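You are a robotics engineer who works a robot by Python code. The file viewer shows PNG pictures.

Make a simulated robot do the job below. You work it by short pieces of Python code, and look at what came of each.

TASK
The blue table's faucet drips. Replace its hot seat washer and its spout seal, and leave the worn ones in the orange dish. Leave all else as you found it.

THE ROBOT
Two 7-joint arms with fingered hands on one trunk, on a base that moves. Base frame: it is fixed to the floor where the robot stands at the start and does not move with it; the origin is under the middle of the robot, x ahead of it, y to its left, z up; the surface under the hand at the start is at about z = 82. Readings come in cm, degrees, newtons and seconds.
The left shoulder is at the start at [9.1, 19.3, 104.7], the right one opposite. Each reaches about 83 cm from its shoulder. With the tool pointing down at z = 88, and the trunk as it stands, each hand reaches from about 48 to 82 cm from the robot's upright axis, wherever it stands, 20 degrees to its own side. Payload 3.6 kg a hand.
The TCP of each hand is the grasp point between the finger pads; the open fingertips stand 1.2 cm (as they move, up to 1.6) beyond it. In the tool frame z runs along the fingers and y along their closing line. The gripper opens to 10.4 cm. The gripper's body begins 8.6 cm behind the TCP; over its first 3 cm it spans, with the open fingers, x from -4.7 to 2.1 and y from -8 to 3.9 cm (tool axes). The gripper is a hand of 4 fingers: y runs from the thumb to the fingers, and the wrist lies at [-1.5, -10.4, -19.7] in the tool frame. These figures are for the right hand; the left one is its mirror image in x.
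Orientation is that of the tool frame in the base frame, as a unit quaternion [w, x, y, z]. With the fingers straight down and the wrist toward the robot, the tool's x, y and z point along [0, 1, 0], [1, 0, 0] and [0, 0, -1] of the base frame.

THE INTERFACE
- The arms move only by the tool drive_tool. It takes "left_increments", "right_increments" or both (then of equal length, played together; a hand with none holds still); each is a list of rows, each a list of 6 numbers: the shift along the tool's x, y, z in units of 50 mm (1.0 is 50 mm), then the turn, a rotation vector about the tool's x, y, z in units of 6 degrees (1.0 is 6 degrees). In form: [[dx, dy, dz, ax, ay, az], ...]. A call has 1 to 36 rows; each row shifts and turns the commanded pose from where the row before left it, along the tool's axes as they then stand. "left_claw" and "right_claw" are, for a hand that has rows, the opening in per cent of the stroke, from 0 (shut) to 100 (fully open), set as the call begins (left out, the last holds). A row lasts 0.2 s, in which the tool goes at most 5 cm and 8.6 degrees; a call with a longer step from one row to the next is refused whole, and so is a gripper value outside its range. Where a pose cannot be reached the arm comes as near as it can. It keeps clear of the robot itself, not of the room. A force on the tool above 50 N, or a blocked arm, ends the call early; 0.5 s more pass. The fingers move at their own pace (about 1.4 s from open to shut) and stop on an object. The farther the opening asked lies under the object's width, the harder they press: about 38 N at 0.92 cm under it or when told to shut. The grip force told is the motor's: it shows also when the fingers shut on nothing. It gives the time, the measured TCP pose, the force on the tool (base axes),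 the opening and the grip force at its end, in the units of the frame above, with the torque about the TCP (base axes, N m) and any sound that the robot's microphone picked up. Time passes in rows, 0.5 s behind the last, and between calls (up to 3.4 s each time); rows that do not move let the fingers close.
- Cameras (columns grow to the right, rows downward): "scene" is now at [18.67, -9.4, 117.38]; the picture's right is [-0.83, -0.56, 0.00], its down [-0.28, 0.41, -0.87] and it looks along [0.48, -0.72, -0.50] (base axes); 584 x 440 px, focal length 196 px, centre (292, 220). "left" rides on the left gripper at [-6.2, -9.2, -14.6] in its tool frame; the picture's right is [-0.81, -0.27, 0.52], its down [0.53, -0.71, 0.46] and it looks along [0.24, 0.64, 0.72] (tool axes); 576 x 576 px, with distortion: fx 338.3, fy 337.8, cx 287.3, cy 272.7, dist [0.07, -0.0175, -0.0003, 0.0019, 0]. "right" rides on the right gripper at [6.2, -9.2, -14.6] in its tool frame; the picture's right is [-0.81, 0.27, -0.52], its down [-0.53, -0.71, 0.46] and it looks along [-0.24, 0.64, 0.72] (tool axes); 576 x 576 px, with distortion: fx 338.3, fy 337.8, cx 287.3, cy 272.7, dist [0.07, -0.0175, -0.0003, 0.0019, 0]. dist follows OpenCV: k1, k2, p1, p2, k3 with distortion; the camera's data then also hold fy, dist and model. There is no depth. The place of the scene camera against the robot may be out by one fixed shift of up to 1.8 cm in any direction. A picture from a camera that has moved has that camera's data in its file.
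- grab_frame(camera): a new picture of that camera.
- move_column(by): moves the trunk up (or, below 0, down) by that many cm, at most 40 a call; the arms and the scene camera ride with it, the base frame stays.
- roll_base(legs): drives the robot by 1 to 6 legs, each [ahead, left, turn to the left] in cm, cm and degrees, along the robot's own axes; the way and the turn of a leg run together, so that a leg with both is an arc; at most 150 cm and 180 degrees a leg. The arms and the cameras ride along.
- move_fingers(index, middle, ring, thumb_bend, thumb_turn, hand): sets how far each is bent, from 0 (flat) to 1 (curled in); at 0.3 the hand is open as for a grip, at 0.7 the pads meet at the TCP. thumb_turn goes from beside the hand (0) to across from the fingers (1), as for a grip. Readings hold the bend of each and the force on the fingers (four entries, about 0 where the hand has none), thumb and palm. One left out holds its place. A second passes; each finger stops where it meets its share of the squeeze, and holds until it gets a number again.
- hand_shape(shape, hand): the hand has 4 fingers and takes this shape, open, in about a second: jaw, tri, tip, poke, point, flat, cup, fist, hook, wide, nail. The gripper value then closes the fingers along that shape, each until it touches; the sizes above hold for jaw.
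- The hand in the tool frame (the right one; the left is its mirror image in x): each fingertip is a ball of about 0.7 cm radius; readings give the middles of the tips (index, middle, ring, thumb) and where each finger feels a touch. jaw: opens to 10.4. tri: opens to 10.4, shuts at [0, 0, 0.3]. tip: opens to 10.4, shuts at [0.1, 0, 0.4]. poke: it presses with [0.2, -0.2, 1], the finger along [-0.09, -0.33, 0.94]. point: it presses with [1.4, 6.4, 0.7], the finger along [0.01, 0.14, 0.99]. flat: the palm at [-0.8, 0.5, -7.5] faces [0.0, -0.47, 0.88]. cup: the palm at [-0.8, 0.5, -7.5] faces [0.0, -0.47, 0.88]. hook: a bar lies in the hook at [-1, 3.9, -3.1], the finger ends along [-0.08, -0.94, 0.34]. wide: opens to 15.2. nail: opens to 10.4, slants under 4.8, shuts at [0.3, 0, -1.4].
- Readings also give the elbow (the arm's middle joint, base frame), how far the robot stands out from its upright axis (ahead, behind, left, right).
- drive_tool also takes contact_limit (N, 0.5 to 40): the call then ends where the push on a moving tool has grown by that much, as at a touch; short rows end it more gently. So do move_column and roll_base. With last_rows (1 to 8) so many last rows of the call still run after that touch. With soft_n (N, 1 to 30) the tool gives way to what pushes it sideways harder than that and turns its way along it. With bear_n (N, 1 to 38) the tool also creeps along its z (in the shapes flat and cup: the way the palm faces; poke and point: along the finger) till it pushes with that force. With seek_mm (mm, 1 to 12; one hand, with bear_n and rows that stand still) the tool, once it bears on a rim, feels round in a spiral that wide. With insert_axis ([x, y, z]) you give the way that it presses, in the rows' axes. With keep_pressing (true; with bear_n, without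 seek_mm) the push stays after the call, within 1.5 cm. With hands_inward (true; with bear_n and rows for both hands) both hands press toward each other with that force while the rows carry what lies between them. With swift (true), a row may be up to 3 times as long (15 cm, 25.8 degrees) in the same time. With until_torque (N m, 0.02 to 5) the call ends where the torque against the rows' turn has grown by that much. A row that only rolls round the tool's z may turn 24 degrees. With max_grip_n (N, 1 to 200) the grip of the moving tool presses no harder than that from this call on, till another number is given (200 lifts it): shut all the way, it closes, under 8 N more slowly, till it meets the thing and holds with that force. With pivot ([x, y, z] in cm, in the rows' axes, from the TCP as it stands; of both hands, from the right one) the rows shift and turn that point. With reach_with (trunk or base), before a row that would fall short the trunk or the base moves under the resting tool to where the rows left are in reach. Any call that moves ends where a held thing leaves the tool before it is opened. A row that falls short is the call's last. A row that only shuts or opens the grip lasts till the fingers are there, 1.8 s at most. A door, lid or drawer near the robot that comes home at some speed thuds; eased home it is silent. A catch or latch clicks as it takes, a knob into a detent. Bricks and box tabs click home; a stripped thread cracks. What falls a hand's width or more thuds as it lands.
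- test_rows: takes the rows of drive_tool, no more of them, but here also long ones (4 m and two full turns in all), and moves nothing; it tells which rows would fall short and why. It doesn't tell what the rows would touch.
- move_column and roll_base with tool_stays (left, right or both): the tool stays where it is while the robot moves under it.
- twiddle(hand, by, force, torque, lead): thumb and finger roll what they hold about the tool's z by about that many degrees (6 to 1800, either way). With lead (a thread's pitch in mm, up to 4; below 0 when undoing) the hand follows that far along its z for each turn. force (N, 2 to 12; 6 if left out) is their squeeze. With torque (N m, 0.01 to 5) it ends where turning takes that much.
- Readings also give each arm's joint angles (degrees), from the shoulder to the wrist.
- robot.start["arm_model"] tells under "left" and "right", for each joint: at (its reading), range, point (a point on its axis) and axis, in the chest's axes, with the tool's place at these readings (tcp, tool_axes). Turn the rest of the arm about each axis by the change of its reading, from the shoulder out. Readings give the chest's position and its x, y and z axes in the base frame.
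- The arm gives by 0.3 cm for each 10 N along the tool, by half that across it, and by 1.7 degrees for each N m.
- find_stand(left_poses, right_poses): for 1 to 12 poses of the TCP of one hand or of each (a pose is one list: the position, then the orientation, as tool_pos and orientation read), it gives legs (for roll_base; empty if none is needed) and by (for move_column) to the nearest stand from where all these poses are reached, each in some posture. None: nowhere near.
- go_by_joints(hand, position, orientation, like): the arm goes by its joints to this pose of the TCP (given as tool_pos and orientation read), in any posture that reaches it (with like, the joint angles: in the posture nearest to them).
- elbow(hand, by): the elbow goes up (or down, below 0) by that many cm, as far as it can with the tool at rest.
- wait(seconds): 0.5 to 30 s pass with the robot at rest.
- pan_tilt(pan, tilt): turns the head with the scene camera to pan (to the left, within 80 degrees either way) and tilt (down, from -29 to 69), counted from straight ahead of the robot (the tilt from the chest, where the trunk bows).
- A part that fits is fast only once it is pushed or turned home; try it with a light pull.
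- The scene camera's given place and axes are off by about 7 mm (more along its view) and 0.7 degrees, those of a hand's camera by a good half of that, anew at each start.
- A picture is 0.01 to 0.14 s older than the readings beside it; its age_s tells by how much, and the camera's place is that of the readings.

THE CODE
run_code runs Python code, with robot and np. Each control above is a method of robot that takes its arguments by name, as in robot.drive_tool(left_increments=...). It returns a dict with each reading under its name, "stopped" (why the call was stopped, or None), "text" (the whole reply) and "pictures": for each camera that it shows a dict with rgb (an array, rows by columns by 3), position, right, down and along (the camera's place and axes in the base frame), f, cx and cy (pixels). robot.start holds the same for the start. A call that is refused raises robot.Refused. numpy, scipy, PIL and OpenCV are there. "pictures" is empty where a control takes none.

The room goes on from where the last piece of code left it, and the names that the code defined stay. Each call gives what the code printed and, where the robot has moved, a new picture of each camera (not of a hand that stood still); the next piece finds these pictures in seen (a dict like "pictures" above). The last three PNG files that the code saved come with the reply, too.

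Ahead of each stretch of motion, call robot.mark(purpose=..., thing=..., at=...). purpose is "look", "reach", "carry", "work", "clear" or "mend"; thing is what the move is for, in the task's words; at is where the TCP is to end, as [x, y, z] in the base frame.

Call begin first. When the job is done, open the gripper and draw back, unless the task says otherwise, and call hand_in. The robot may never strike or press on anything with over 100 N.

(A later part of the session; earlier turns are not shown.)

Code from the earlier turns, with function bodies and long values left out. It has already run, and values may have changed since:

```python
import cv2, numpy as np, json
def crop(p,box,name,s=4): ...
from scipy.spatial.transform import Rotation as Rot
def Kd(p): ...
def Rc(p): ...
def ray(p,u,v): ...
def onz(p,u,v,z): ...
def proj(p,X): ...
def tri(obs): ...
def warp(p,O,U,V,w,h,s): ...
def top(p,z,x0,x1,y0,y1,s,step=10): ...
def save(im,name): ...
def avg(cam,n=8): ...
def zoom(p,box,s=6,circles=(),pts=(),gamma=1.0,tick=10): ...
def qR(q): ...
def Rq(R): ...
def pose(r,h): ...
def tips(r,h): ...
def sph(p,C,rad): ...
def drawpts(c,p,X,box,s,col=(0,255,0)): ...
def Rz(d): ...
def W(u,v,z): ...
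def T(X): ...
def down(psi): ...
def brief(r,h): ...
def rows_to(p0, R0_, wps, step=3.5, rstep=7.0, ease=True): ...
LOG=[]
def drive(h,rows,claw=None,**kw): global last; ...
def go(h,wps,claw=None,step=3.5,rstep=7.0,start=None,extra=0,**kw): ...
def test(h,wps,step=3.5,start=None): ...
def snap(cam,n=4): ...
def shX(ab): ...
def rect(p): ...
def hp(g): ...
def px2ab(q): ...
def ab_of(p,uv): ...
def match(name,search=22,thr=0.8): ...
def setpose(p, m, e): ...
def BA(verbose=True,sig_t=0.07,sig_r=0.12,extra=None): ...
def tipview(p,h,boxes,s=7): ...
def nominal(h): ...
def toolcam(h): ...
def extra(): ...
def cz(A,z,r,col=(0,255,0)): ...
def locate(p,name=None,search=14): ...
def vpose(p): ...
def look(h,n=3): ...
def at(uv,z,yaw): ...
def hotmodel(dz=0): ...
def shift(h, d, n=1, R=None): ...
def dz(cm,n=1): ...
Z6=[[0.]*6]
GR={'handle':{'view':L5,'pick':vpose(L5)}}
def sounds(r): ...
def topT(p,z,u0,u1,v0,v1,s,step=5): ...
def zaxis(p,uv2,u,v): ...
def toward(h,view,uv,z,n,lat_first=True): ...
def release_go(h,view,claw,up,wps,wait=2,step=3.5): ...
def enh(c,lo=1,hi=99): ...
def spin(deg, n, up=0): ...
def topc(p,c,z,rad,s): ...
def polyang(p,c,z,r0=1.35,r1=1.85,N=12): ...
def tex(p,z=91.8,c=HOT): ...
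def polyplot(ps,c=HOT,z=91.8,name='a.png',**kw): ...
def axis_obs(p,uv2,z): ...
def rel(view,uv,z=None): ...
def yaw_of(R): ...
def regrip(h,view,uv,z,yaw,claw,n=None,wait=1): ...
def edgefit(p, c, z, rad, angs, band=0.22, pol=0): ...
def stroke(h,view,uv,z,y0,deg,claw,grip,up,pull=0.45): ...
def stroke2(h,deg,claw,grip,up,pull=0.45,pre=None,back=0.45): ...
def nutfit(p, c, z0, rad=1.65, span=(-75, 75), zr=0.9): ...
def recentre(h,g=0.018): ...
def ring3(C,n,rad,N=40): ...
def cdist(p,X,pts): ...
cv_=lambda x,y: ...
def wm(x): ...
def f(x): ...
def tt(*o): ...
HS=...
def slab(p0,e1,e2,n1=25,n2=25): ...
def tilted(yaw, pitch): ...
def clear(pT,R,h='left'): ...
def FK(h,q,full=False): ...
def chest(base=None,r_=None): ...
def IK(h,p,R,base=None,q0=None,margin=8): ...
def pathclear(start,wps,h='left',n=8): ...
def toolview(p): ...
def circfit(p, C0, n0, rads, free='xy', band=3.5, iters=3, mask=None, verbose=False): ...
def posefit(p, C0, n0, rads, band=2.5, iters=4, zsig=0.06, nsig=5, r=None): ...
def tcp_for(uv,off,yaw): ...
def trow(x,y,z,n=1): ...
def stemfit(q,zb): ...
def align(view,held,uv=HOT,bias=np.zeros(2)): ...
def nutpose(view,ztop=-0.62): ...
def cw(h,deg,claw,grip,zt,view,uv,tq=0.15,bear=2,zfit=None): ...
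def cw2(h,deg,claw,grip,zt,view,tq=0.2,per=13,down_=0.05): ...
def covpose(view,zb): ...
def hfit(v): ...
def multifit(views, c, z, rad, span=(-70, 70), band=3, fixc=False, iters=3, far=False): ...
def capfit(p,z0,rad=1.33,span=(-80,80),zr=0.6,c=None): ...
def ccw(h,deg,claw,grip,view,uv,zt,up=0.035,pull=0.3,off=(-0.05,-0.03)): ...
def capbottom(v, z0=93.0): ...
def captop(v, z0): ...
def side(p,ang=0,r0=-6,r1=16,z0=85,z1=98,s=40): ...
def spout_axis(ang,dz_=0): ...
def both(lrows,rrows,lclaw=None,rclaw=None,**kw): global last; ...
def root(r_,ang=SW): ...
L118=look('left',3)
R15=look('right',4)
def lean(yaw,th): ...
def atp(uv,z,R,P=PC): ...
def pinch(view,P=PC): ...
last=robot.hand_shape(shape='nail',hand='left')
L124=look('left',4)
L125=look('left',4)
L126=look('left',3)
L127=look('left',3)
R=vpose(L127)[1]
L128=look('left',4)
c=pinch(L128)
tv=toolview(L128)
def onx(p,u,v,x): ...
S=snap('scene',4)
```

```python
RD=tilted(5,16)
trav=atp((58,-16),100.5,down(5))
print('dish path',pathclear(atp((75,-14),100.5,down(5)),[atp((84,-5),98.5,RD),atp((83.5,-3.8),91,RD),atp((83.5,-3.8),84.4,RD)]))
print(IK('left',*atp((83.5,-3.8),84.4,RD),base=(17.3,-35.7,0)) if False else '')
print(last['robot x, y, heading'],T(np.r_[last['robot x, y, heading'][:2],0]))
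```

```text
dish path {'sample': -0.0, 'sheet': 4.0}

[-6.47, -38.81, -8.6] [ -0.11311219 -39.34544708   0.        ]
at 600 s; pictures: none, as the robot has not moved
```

```python
print('earlier',pathclear(at((75,-14),99,5),[(W(85,-5,97),RD),(W(85.6,-3.3,90),RD),(W(85.6,-3.3,84),RD)]))
for yaw,pitch in ((5,16),(15,16),(25,16),(35,16),(25,8),(40,8)):
    Rr_=tilted(yaw,pitch)
    for uv in ((83.8,-4.6),(84.5,-3.8)):
        pc=pathclear(atp((75,-14),100.5,down(yaw)),[atp((84,-5.5),98.5,Rr_),atp(uv,91,Rr_),atp(uv,84.4,Rr_)])
        print(yaw,pitch,uv,pc,IK('left',*atp(uv,84.4,Rr_),base=(17.3,-35.7,0),q0=[126,39,-87,53,81,-73,20]))
GS=np.array([85.6,29.9])
for bv in (-2,4,10):
    for yaw in (0,20,46):
        Rg=lean(yaw,28)
        print(bv,yaw,clear(T(atp(GS,82.85,Rg)[0]),Rg),IK('left',*atp(GS,82.85,Rg),base=(17.3,bv,0),q0=[126,39,-87,53,81,-73,20]))
q=proj(L118,W(85,-3,83)); save(zoom(L118,(q[0]-50,q[1]-50,q[0]+50,q[1]+50),7),'a.png')
print(T(onz(L118,257,147,83.4)))
```

```text
earlier {'sample': 2.6, 'sheet': 3.7}
5 16 (83.8, -4.6) {'sample': 0.2, 'sheet': 4.0} (array([124.,  45., -88.,  64.,  80., -72.,  25.]), 0.0, array([ 51.,   3., 104.]))
5 16 (84.5, -3.8) {'sample': 0.8, 'sheet': 4.0} (array([124.,  44., -87.,  60.,  81., -72.,  22.]), 0.0, array([ 51.,   3., 104.]))
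15 16 (83.8, -4.6) {'sample': 0.1, 'sheet': 3.8} (array([125.,  45., -89.,  66.,  77., -74.,  37.]), 0.0, array([ 51.,   3., 105.]))
15 16 (84.5, -3.8) {'sample': 0.7, 'sheet': 4.4} (array([125.,  44., -89.,  62.,  77., -73.,  35.]), 0.0, array([ 51.,   3., 104.]))
25 16 (83.8, -4.6) {'sample': -0.0, 'sheet': 3.2} (array([125.,  45., -89.,  66.,  74., -76.,  49.]), 0.0, array([ 51.,   3., 105.]))
25 16 (84.5, -3.8) {'sample': 0.6, 'sheet': 3.5} (array([125.,  43., -89.,  63.,  75., -76.,  46.]), 0.0, array([ 51.,   2., 105.]))
35 16 (83.8, -4.6) {'sample': -0.0, 'sheet': 2.7} (array([126.,  44., -90.,  66.,  72., -79.,  60.]), 0.0, array([ 51.,   3., 105.]))
35 16 (84.5, -3.8) {'sample': 0.6, 'sheet': 3.0} (array([126.,  43., -90.,  63.,  72., -78.,  57.]), 0.0, array([ 51.,   2., 105.]))
25 8 (83.8, -4.6) {'sample': -1.9, 'sheet': 2.5} (array([124.,  49., -89.,  77.,  65., -73.,  57.]), 0.0, array([ 49.,   5., 104.]))
25 8 (84.5, -3.8) {'sample': -1.3, 'sheet': 3.2} (array([124.,  48., -89.,  74.,  66., -72.,  55.]), 0.0, array([ 50.,   4., 104.]))
40 8 (83.8, -4.6) {'sample': -1.4, 'sheet': 1.5} (array([124.,  46., -89.,  75.,  62., -80.,  72.]), 0.0, array([ 50.,   3., 104.]))
40 8 (84.5, -3.8) {'sample': -1.0, 'sheet': 1.7} (array([124.,  45., -90.,  72.,  62., -79.,  70.]), 0.0, array([ 51.,   3., 104.]))
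-2 0 {'sample': np.float64(10.1), 'sheet': np.float64(46.3)} (array([108.,  54., -72.,  62., 103., -49.,   7.]), 0.0, array([46., 41., 99.]))
-2 20 {'sample': np.float64(6.9), 'sheet': np.float64(43.1)} (array([112.,  60., -81.,  79.,  76., -41.,  52.]), 0.0, array([ 44.,  42., 101.]))
-2 46 {'sample': np.float64(3.5), 'sheet': np.float64(39.5)} (array([107.,  58., -75.,  89.,  45., -59.,  97.]), 0.0, array([45., 42., 99.]))
4 0 {'sample': np.float64(10.1), 'sheet': np.float64(46.3)} (array([110.,  53., -77.,  72.,  95., -45.,  21.]), 0.0, array([ 47.,  46., 100.]))
4 20 {'sample': np.float64(6.9), 'sheet': np.float64(43.1)} (array([110.,  56., -79.,  85.,  65., -45.,  65.]), 0.0, array([ 46.,  47., 100.]))
4 46 {'sample': np.float64(3.5), 'sheet': np.float64(39.5)} (array([106.,  52., -74.,  93.,  39., -66., 103.]), 0.0, array([47., 46., 98.]))
10 0 {'sample': np.float64(10.1), 'sheet': np.float64(46.3)} (array([111.,  50., -79.,  78.,  86., -43.,  35.]), 0.0, array([ 48.,  51., 100.]))
10 20 {'sample': np.float64(6.9), 'sheet': np.float64(43.1)} (array([108.,  50., -76.,  89.,  55., -50.,  75.]), 0.0, array([48., 51., 99.]))
10 46 {'sample': np.float64(3.5), 'sheet': np.float64(39.5)} (array([106.,  45., -74.,  94.,  35., -73., 108.]), 0.0, array([50., 49., 97.]))
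[85.67278769 -3.21815149 83.4       ]
at 600 s; pictures: a.png
```

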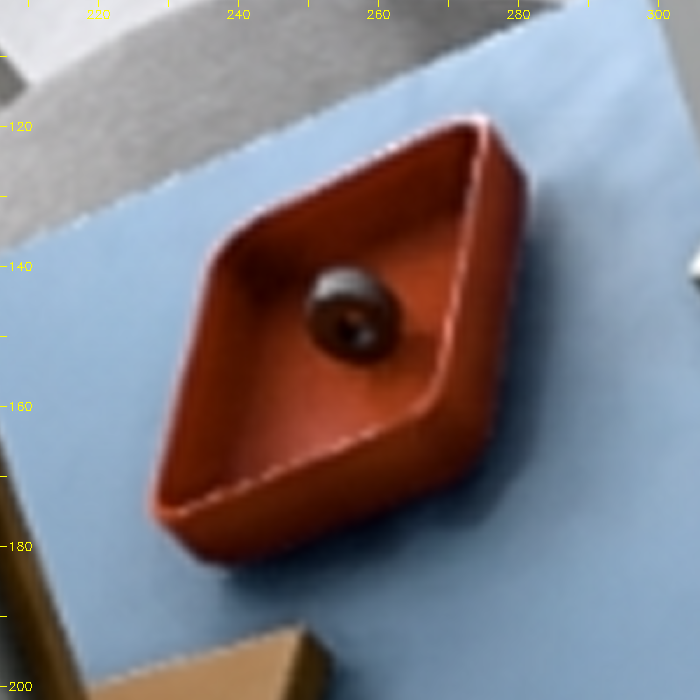

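```python
for yaw,pitch,ln in ((-8,22,0),(0,24,0),(5,26,0),(0,22,-8)):
    Rr_=tilted(yaw,pitch)@Rot.from_euler('y',-ln,degrees=True).as_matrix()
    uv=(83.3,-4.5)
    pc=pathclear(atp((75,-13),101,down(yaw)),[atp((83,-5.5),99,Rr_),atp(uv,91,Rr_),atp(uv,85.0,Rr_)])
    print(yaw,pitch,ln,pc,IK('left',*atp(uv,85,Rr_),base=(17.3,-35.7,0),q0=[126,39,-87,53,81,-73,20]))
    P0,_=atp(uv,85.0,Rr_)
    print('   index DIP',T(P0+Rr_@[-0.5,3.7,-2.8]).round(1),'thumb IP',T(P0+Rr_@[-0.2,-4.4,-2.6]).round(1),'ring',T(P0+Rr_@[2.6,2.5,-4.2]).round(1),'mid',T(P0+Rr_@[0.9,2.7,-3.9]).round(1))
```

```text
-8 22 0 {'sample': 1.6, 'sheet': 4.3} (array([125.,  41., -86.,  54.,  86., -78.,   5.]), 0.0, array([ 52.,   1., 105.]))
   index DIP [87.2 -5.3 84.8] thumb IP [79.7 -4.  87.7] ring [87.1 -2.2 86.6] mid [86.9 -3.9 86.2]
0 24 0 {'sample': 1.7, 'sheet': 4.7} (array([125.,  39., -87.,  52.,  85., -80.,  13.]), 0.0, array([ 52.,   1., 105.]))
   index DIP [87.3 -4.8 84.7] thumb IP [79.8 -4.5 87.8] ring [86.7 -1.7 86.5] mid [86.8 -3.4 86.1]
5 26 0 {'sample': 2.0, 'sheet': 4.9} (array([126.,  37., -87.,  49.,  85., -82.,  16.]), 0.0, array([ 53.,  -0., 105.]))
   index DIP [87.3 -4.4 84.6] thumb IP [79.9 -4.8 87.9] ring [86.5 -1.4 86.4] mid [86.7 -3.1 86. ]
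0 22 -8 {'sample': 1.5, 'sheet': 3.3} (array([127.,  40., -90.,  58.,  79., -79.,  15.]), 0.0, array([ 52.,   1., 105.]))
   index DIP [87.3 -5.  84.8] thumb IP [79.7 -4.6 87.7] ring [86.8 -2.1 86.9] mid [86.8 -3.7 86.4]
at 600 s; pictures: none, as the robot has not moved
```

```python
RD=tilted(0,24)
pl,Rl=vpose(L128); pr,Rr=pose(last,'right')
lr=rows_to(pl,Rl,[atp((59.0,-45.8),99.6,lean(44,25)),atp((57.5,-38),101,lean(30,16)),atp((58,-17),101.5,tilted(0,14))],3.2,6.0)
rr=rows_to(pr,Rr,[at((37.5,-71),104,78)],0.7)
print(len(lr),len(rr))
both(lr,rr)
print(last.get('left_touch'))
last=robot.roll_base(legs=[[17.3,4,0]]); brief(last,'left'); brief(last,'right'); sounds(last); print(last['robot x, y, heading'],last.get('left_touch'))
L129=snap('left',3); R16=snap('right',2)
```

```text
12 7
left t 602.9 T [ 57.53 -16.77 100.36] yaw -0.1 tilt [-13.7  -0.1] F(tool) [ 0.4  0.5 -1.1] tq [ 0.03 -0.03 -0.01] gap 2.32 grip 5.3 ff [5.5, 0.1, 0.1, 0.1, 5.4, 0.0] stopped None
right t 602.9 T [ 37.48 -70.83 103.97] yaw 77.7 tilt [-0.1  0.1] F(tool) [-0.8 -0.1  2.3] tq [-0.   -0.09 -0.01] gap 1.19 grip 20.5 ff [11.2, 8.2, 0.0, 0.1, 18.7, 0.0] stopped None
[[-0.09, 1.35, -1.12], None, None, [0.04, -1.51, -1.11]]
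left t 604.9 T [ 74.69 -12.37 100.35] yaw 0.3 tilt [-13.6  -0.3] F(tool) [0.  0.2 0.1] tq [0.01 0.01 0.03] gap 2.32 grip 5.2 ff [5.5, 0.0, 0.0, 0.0, 5.3, 0.0] stopped None
right t 604.9 T [ 54.79 -66.54 103.98] yaw 78.0 tilt [ 0.1 -0. ] F(tool) [-0.4 -0.2  2.6] tq [ 0.02 -0.08 -0.02] gap 1.19 grip 20.0 ff [10.6, 8.5, 0.0, 0.1, 18.5, 0.0] stopped None
[11.41, -37.8, -8.5] [[-0.09, 1.28, -1.03], None, None, [-0.03, -1.53, -1.1]]
at 605 s; pictures: scene, right, left
```

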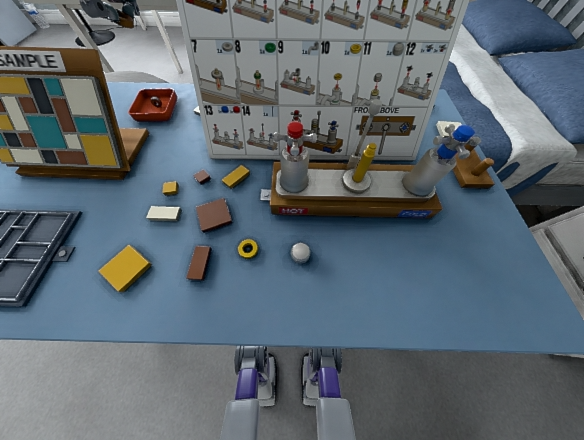

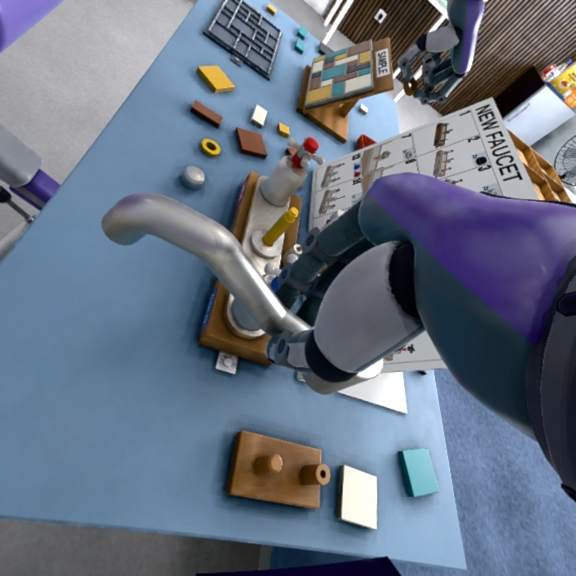

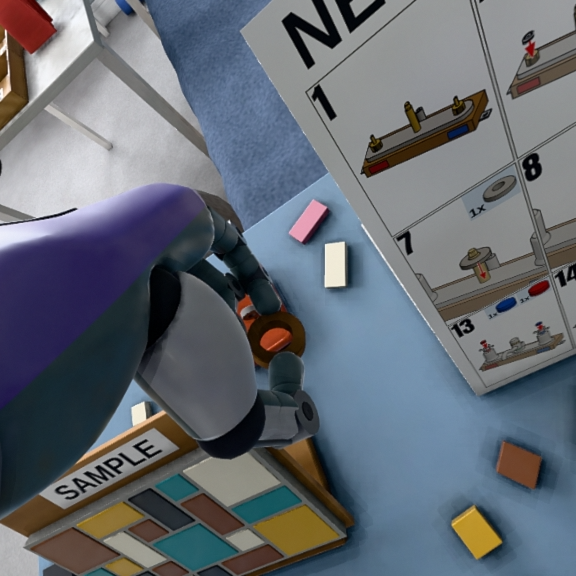

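```python
uv=(83.6,-4.6)
wps=[atp((82.5,-7),100,tilted(0,20)),atp((83.6,-4.8),96,RD),atp(uv,88.0,RD)]
print(pathclear(pose(last,'left'),wps+[atp(uv,85.2,RD)]))
go('left',wps)
L130=snap('left',3); print(pinch(L130).round(2))
S=snap('scene',3); save(zoom(S,(100,50,210,140),8),'b.png')
im=zoom(L130,(200,230,420,450),4,gamma=0.8)
rim=np.array([W(u,v,84.25) for u,v in [(80.2+9.5*s,-7.3) for s in np.linspace(0,1,12)]+[(80.2+9.5*s,1.3) for s in np.linspace(0,1,12)]+[(80.2,-7.3+8.6*s) for s in np.linspace(0,1,12)]+[(89.7,-7.3+8.6*s) for s in np.linspace(0,1,12)]])
drawpts(im,L130,rim,(200,230),4); drawpts(im,L130,ring3(W(*uv,82.5),[0,0,1],1.4),(200,230),4,(255,255,0)); save(im,'a.png')
```

```text
{'sample': 2.0, 'sheet': 5.0}
left t 606.9 T [83.14 -4.53 86.68] yaw -0.3 tilt [-23.3   0.2] F(tool) [-0.1  0.2  0.7] tq [ 0.03  0.05 -0.01] gap 2.32 grip 4.6 ff [5.3, 0.0, 0.1, 0.0, 5.2, 0.0] stopped None
[83.42 -4.79 88.37]
at 607 s; pictures: scene, left, b.png, a.png
```

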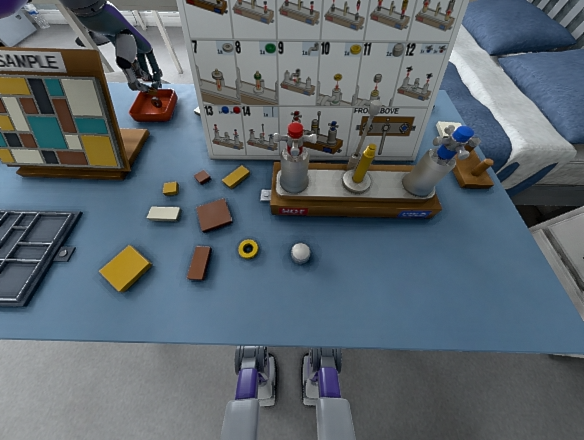

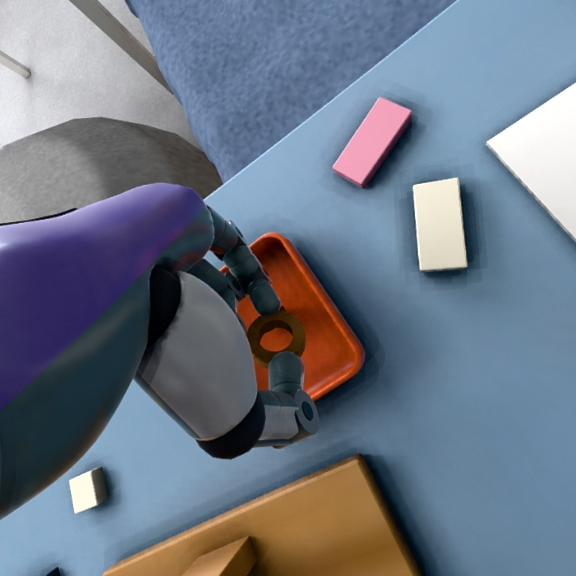

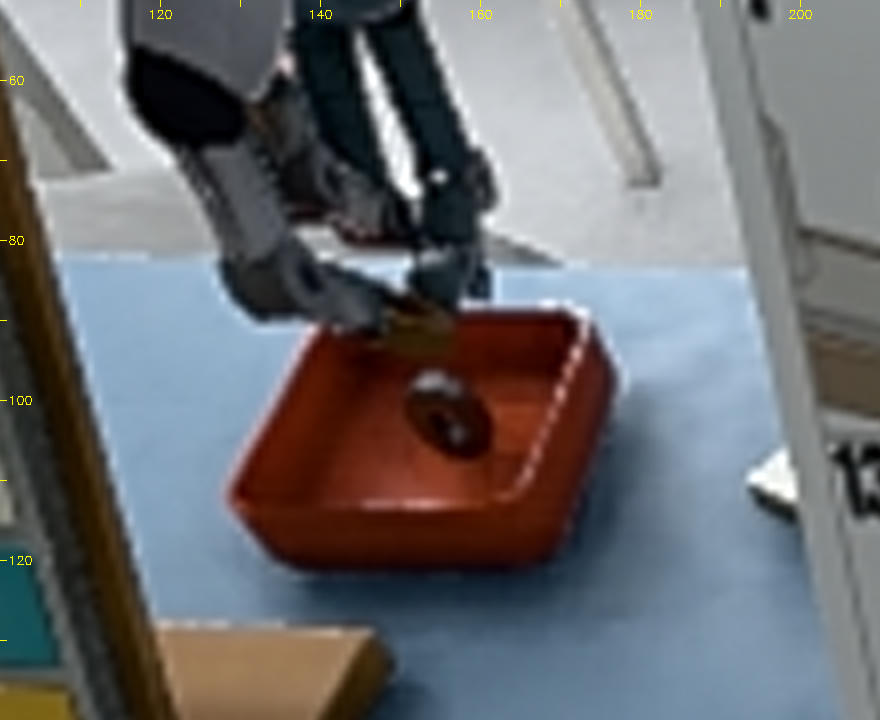

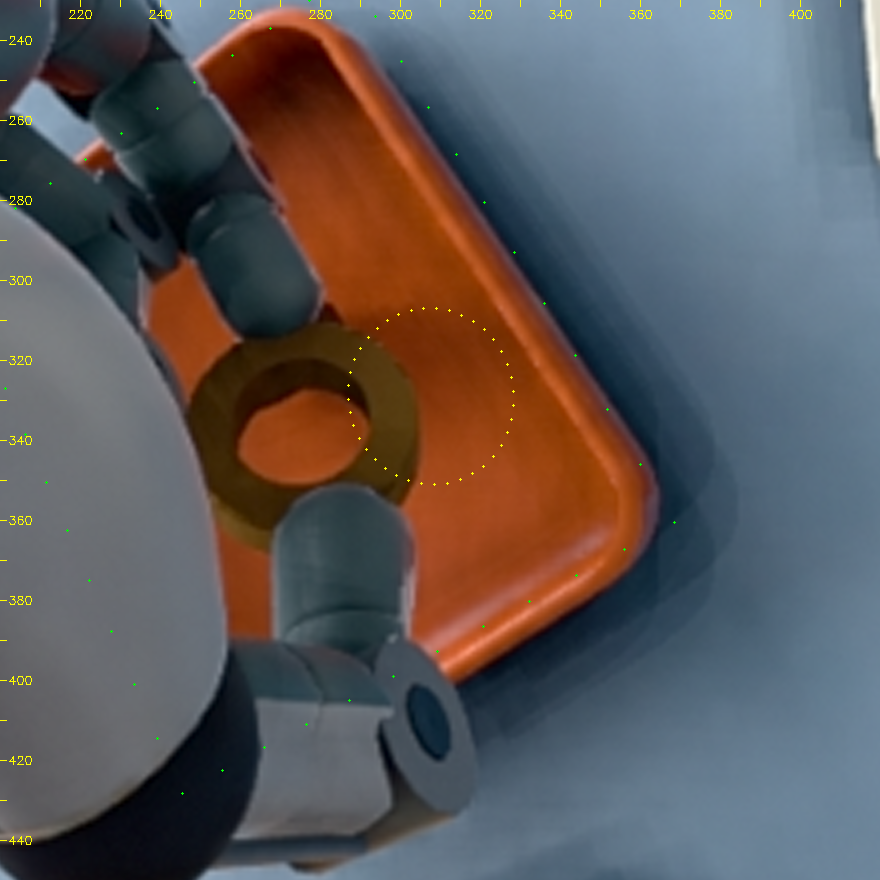

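```python
drive('left',shift('left',[-0.3,0.1,-3.4],6),contact_limit=2.5); sounds(last)
L131=snap('left',2); print(pinch(L131).round(2),last.get('left_touch'))
S=snap('scene',3); save(zoom(S,(100,50,210,140),8),'b.png')
```

```text
left t 608.8 T [82.86 -4.26 83.29] yaw -0.3 tilt [-23.3   0.2] F(tool) [ 0.  -0.5 -0.4] tq [-0.01  0.02 -0.01] gap 2.32 grip 4.8 ff [5.3, 0.1, 0.1, 0.0, 5.2, 0.0] stopped None
[82.95 -4.51 85.06] [[-0.14, 1.4, -1.12], None, None, [0.03, -1.33, -1.11]]
at 609 s; pictures: scene, left, b.png
```

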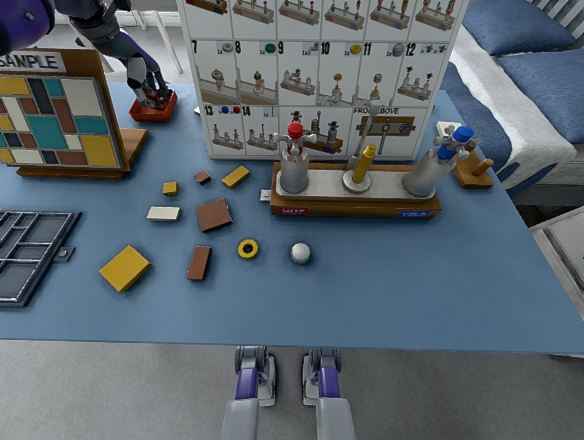

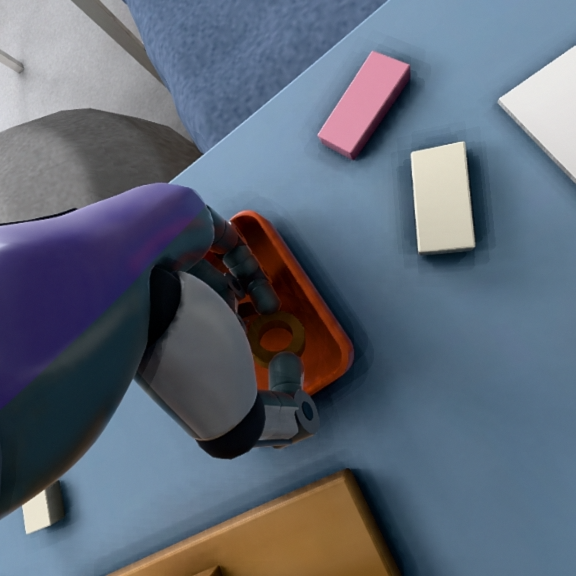

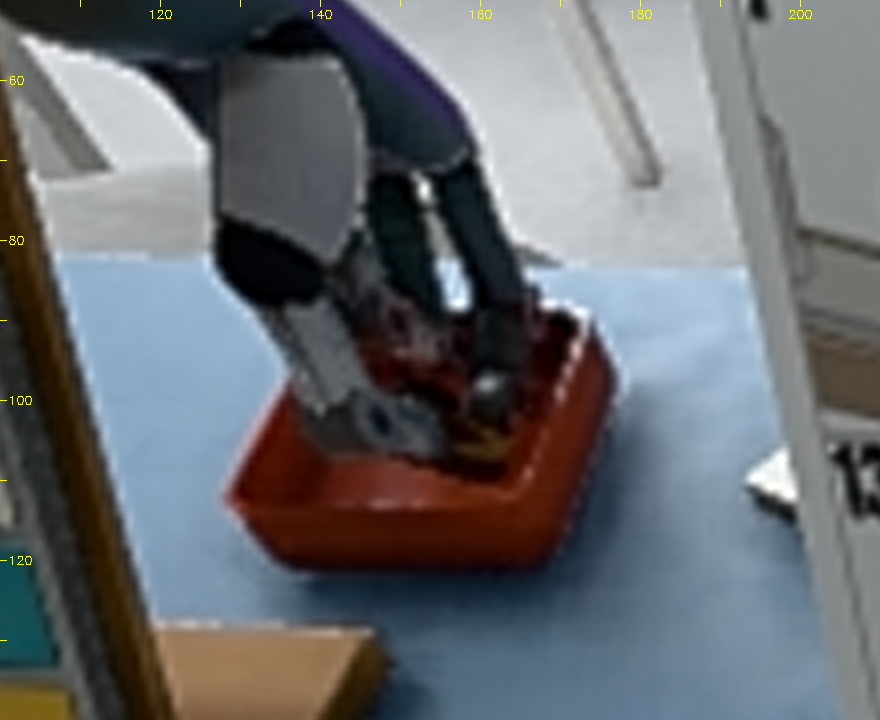

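```python
robot.mark(purpose="clear",thing="worn spout seal",at=[float(x) for x in atp((84.5,-4.5),101.5,tilted(5,12))[0]])
p,R=pose(last,'left')
rows=Z6*3+rows_to(p,R,[atp((83.2,-4.5),90,RD)],3.0)
drive('left',rows,claw=39); sounds(last)
L132=snap('left',2)
S=snap('scene',3); save(zoom(S,(100,50,210,140),8),'b.png')
```

```text
left t 611.2 T [82.5  -4.41 88.68] yaw 0.4 tilt [-23.3  -0.2] F(tool) [-0.7 -0.   0.4] tq [ 0.01 -0.02  0.02] gap 4.07 grip 0.1 ff [0.1, 0.0, 0.1, 0.1, 0.0, 0.0] stopped None
at 611 s; pictures: scene, left, b.png
```

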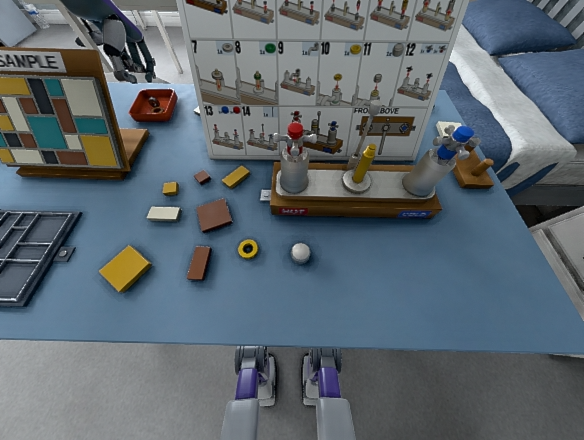

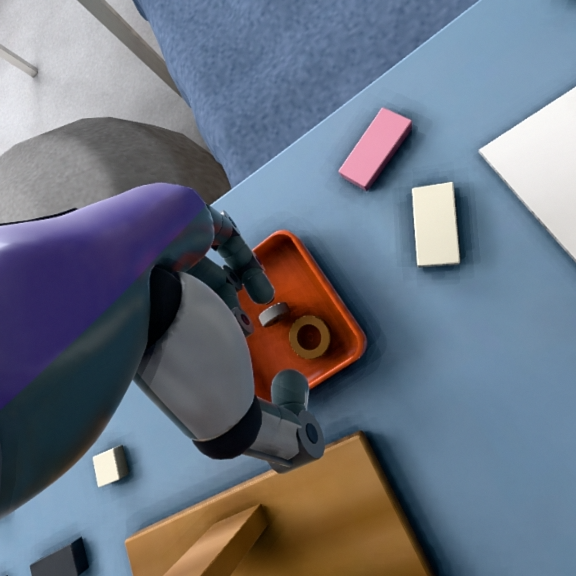

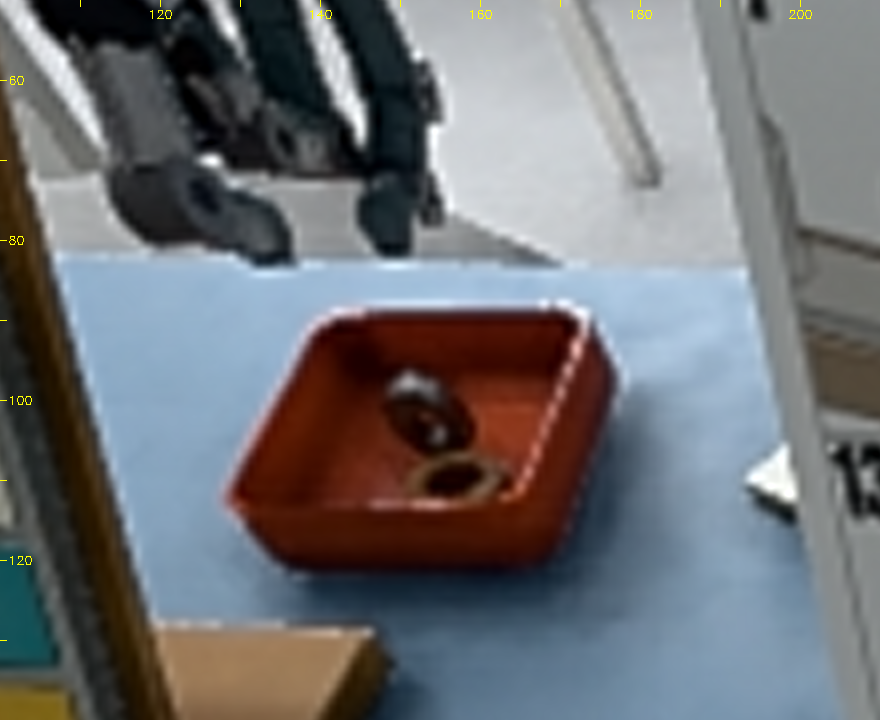

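```python
robot.mark(purpose="reach",thing="new spout seal",at=[float(x) for x in atp(GS,82.85,lean(15,28))[0]])
wps=[atp((83.2,-4.5),97,tilted(4,18)),atp((83.0,-4.5),101.5,lean(10,6))]
print(pathclear(pose(last,'left'),wps),pathclear(wps[-1],[atp((83,30),101.5,lean(10,6))],n=20))
go('left',wps)
last=robot.roll_base(legs=[[0,34,0]]); brief(last,'left'); brief(last,'right'); sounds(last); print(last['robot x, y, heading'],T(np.r_[last['robot x, y, heading'][:2],0]))
L133=snap('left',4); S=snap('scene',4); R17=snap('right',2)
```

```text
{'sample': 1.5, 'sheet': 5.1} {'sample': 4.8, 'sheet': 10.4}
left t 613.6 T [83.25 -4.3  99.8 ] yaw 9.5 tilt [ 0.8 -5.6] F(tool) [ 0.2 -0.3  0.4] tq [-0.01  0.03  0.  ] gap 4.07 grip 0.1 ff [0.0, 0.0, 0.1, 0.0, 0.0, 0.1] stopped None
left t 617.4 T [82.96 29.56 99.78] yaw 9.5 tilt [ 0.8 -5.9] F(tool) [ 0.2 -0.8 -0.5] tq [ 0.03 -0.01 -0.  ] gap 4.07 grip 0.2 ff [0.0, 0.0, 0.0, 0.0, 0.0, 0.0] stopped None
right t 617.4 T [ 54.29 -32.73 103.9 ] yaw 77.9 tilt [0.  0.1] F(tool) [-0.  -0.1  2.1] tq [ 0.02 -0.06 -0.  ] gap 1.13 grip 19.9 ff [10.5, 7.1, 0.0, 0.1, 17.1, 0.1] stopped None
[16.35, -4.03, -8.5] [16.78635436 -1.33480606  0.        ]
at 617 s; pictures: scene, right, left
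```

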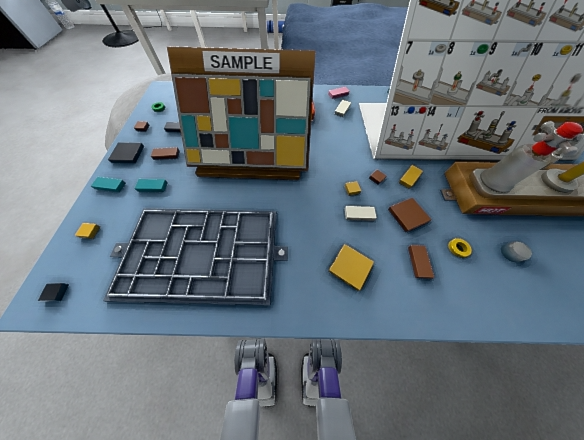

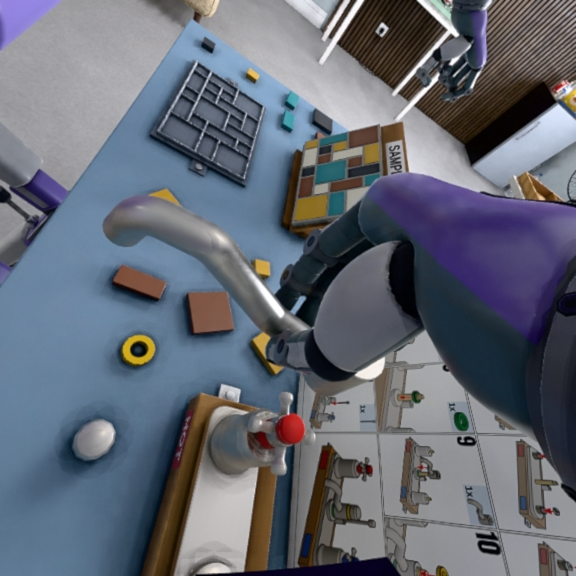

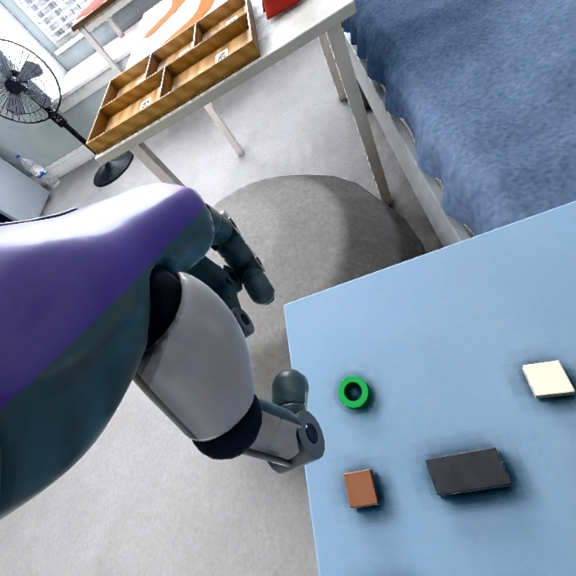

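```python
print(last['right_touch'],last['right_fingertips'])
print(R15['read']['right_touch'],R15['read']['right_fingertips'])
save(np.hstack([zoom(toolview(x),(90,160,400,420),3,gamma=0.9) for x in (R15,R17)]),'a.png')
C,e,n=circfit(L133,W(85.6,29.9,82.8),[0,0,1],[(1.4,0,None),(0.78,0,None)],band=8); print(T(C).round(2),e,n)
save(zoom(L133,(320,360,390,425),8,circles=[(C,1.4),(C,0.78)]),'b.png')
```

```text
[[0.85, 0.9, 0.36], [-0.94, 0.92, 0.4], None, [0.14, -0.87, 0.25]] [[0.9, 1.31, 0.41], [-0.85, 1.27, 0.27], [-2.55, -0.39, -6.65], [0.12, -1.44, 0.34]]
[[0.85, 0.95, 0.23], [-0.9, 0.96, 0.36], None, [0.05, -0.86, 0.26]] [[0.8, 1.42, 0.41], [-0.86, 1.42, 0.32], [-2.55, -0.39, -6.65], [0.02, -1.22, 0.31]]
[85.05 30.4  82.8 ] 1.66 115
at 617 s; pictures: a.png, b.png
```

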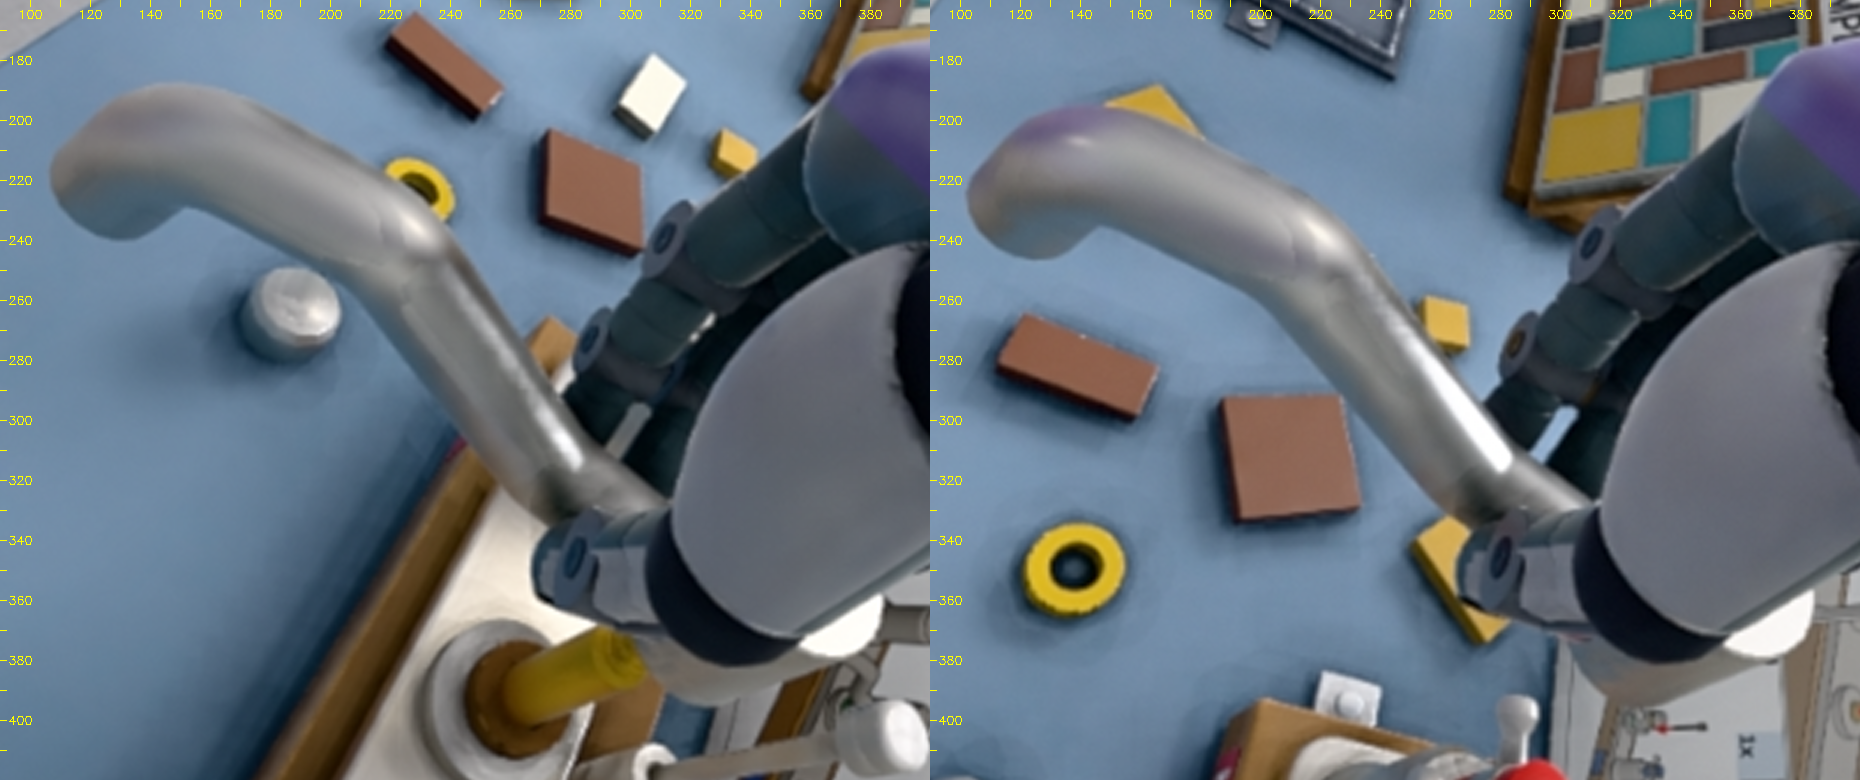

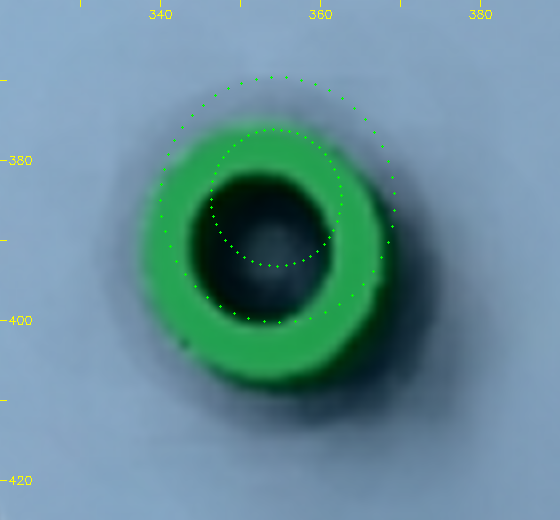

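```python
g=onz(L133,352.7,391,82.8); C,e,n=circfit(L133,g,[0,0,1],[(1.42,0,[(100,330)]),(0.8,0,None)],band=2.5); GS=T(C)[:2]; print(GS.round(2),e,n)
for nm,pp in (('brown',[(344,473),(371,468),(378,504),(350,509)]),('black',[(426,459),(496,448),(512,486),(438,496)])):
    print(nm,[T(onz(L133,*q,82.7))[:2].round(1).tolist() for q in pp])
for yaw in (10,25,35):
    Rg=lean(yaw,28); P0,_=atp(GS,82.85,Rg)
    print(yaw,clear(T(P0),Rg),'thumb IP',T(P0+Rg@[-0.2,-4.9,-2.6]).round(1),'ring',T(P0+Rg@[2.6,-0.5,-4.2]).round(1),IK('left',P0,Rg))
```

```text
[84.52 30.71] 0.39 117
brown [[78.4, 33.2], [78.4, 30.8], [76.0, 31.0], [76.0, 33.3]]
black [[78.2, 26.4], [78.1, 21.5], [75.8, 21.6], [75.9, 26.5]]
10 {'sample': np.float64(9.3), 'sheet': np.float64(45.6)} thumb IP [79.7 30.4 83.9] ring [83.4 34.4 84. ] (array([115.,  58., -86.,  72.,  95., -39.,  29.]), 0.0, array([ 44.,  43., 102.]))
25 {'sample': np.float64(7.0), 'sheet': np.float64(43.2)} thumb IP [79.9 29.2 83.9] ring [82.5 34.  84. ] (array([117.,  60., -91.,  82.,  70., -39.,  66.]), 0.0, array([ 43.,  44., 102.]))
35 {'sample': np.float64(5.5), 'sheet': np.float64(41.7)} thumb IP [80.2 28.4 83.9] ring [82.  33.6 84. ] (array([116.,  59., -88.,  87.,  56., -46.,  85.]), 0.0, array([ 43.,  43., 102.]))
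at 617 s; pictures: none, as the robot has not moved
```

```python
RG_=lean(22,28)
wps=[atp((84.2,30.9),93,lean(18,22)),atp(GS,88,RG_),atp(GS,84.7,RG_)]
print(pathclear(pose(last,'left'),wps))
go('left',wps,claw=37)
L134=snap('left',4); print(pinch(L134).round(2),last['left_fingertips'])
C,e,n=circfit(L134,W(*GS,82.8),[0,0,1],[(1.42,0,[(150,380)]),(0.8,0,[(150,380)])],band=5); print(T(C).round(2),e,n)
q=proj(L134,C); save(zoom(L134,(q[0]-60,q[1]-70,q[0]+60,q[1]+50),7,gamma=0.8,circles=[(C,1.42),(C,0.8),(C-[0,0,0.8],1.42,(255,255,0))]),'a.png')
```

```text
{'sample': 7.6, 'sheet': 40.4}
left t 619.1 T [84.75 30.25 83.55] yaw 21.8 tilt [ 10.  -24.8] F(tool) [ 0.4  0.2 -0.3] tq [-0.01  0.01 -0.02] gap 3.83 grip 0.1 ff [0.0, 0.0, 0.1, 0.1, 0.0, 0.0] stopped None
[84.05 30.75 85.2 ] [[-0.15, 2.65, -1.39], [0.87, -0.42, -4.68], [2.42, -0.73, -5.62], [-0.24, -2.61, -1.59]]
[84.58 30.72 82.8 ] 0.54 94
at 619 s; pictures: scene, left, a.png
```

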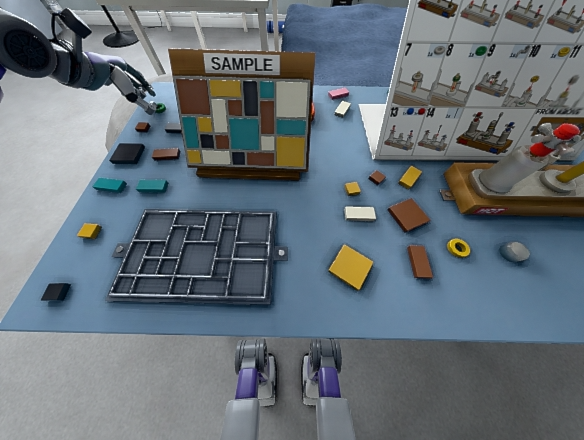

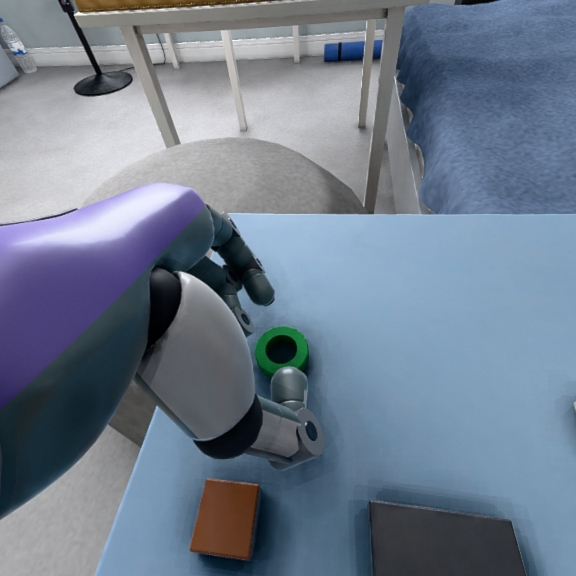

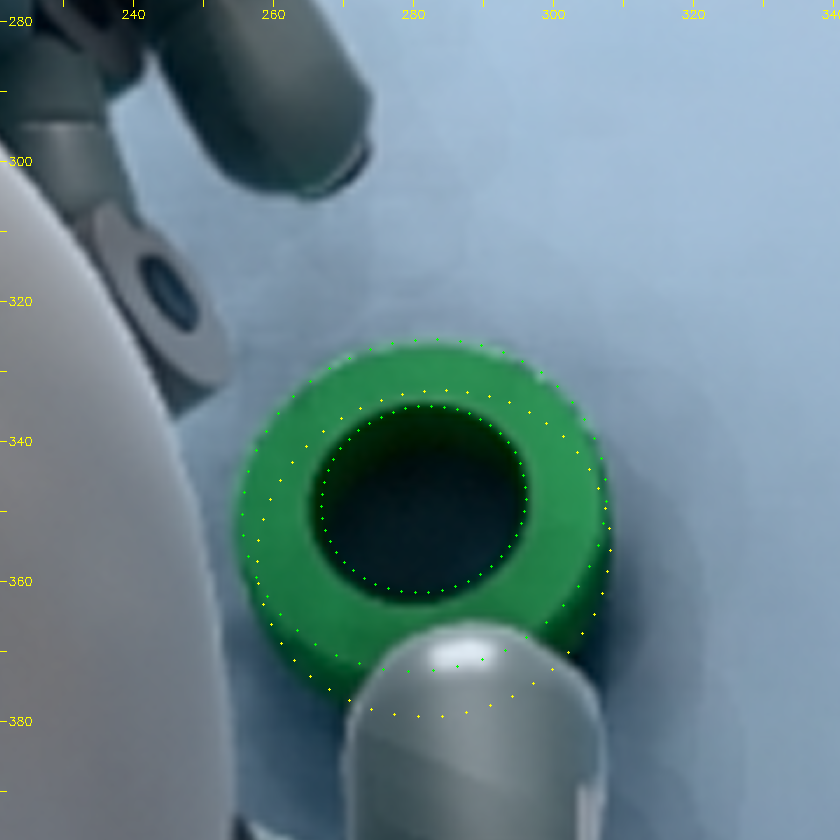

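```python
def gfit(v,c,z=82.8,band=3):
    C,e,n=circfit(v,W(c[0],c[1],z),[0,0,1],[(1.45,0,[(150,380)]),(0.85,0,[(130,400)])],band=band); return T(C),e,n
c,e,n=gfit(L134,(84.53,30.75)); print(c.round(2),e,n)
d=np.r_[0.85*(c[:2]-pinch(L134)[:2]),83.5-pinch(L134)[2]]
drive('left',shift('left',[d[0],d[1],d[2]*0.3],1)+shift('left',[0,0,d[2]*0.7],2),contact_limit=2.5)
L135=snap('left',4); c,e,n=gfit(L135,c); print(pinch(L135).round(2),c.round(2),e,n,last.get('left_touch'))
C=W(*c); q=proj(L135,C); save(zoom(L135,(q[0]-60,q[1]-70,q[0]+60,q[1]+50),7,gamma=0.8,circles=[(C,1.45),(C,0.85),(C-[0,0,0.8],1.45,(255,255,0))]),'a.png')
```

```text
[84.53 30.74 82.8 ] 0.33 101
left t 620.3 T [85.06 30.37 81.77] yaw 21.8 tilt [  9.9 -24.6] F(tool) [ 0.5 -0.2 -0. ] tq [-0.01 -0.   -0.  ] gap 3.83 grip 0.1 ff [0.0, 0.0, 0.1, 0.1, 0.0, 0.0] stopped None
[84.41 30.84 83.4 ] [84.64 30.75 82.8 ] 0.32 95 None
at 620 s; pictures: scene, left, a.png
```

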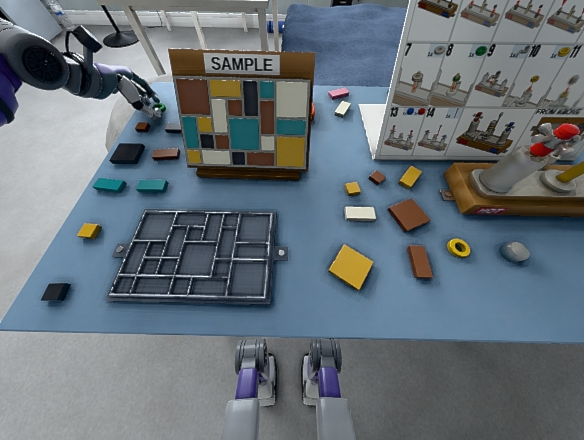

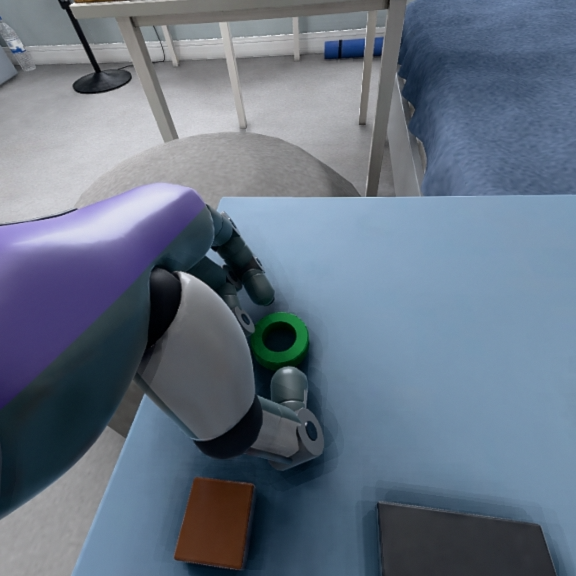

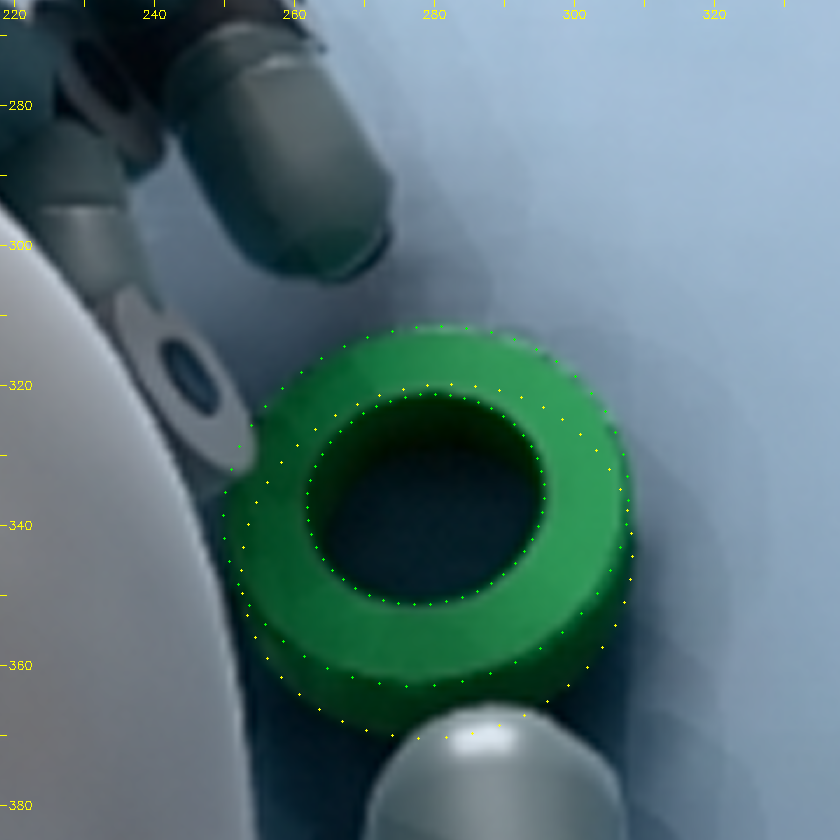

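```python
drive('left',shift('left',[0.17,-0.07,-0.15],1)+shift('left',[0,0,-0.7],5),contact_limit=2.0)
L136=snap('left',2); c,e,n=gfit(L136,c[:2]); print(pinch(L136).round(2),c.round(2),e,n,last.get('left_touch'))
```

```text
left t 621.6 T [85.16 30.11 81.45] yaw 21.8 tilt [  9.9 -24.6] F(tool) [ 0.7 -0.4  0.2] tq [ 0.05  0.   -0.03] gap 3.83 grip 0.1 ff [0.2, 0.0, 0.0, 0.1, 0.4, 0.0] stopped stopped in row 4 (left hand): the force on the tool changed by as much as was asked; the commanded pose now lies on the row's line, as far along as the tool got
[84.49 30.53 83.06] [84.56 30.57 82.8 ] 0.29 97 [None, None, None, [0.18, -2.99, -0.66]]
at 622 s; pictures: scene
```

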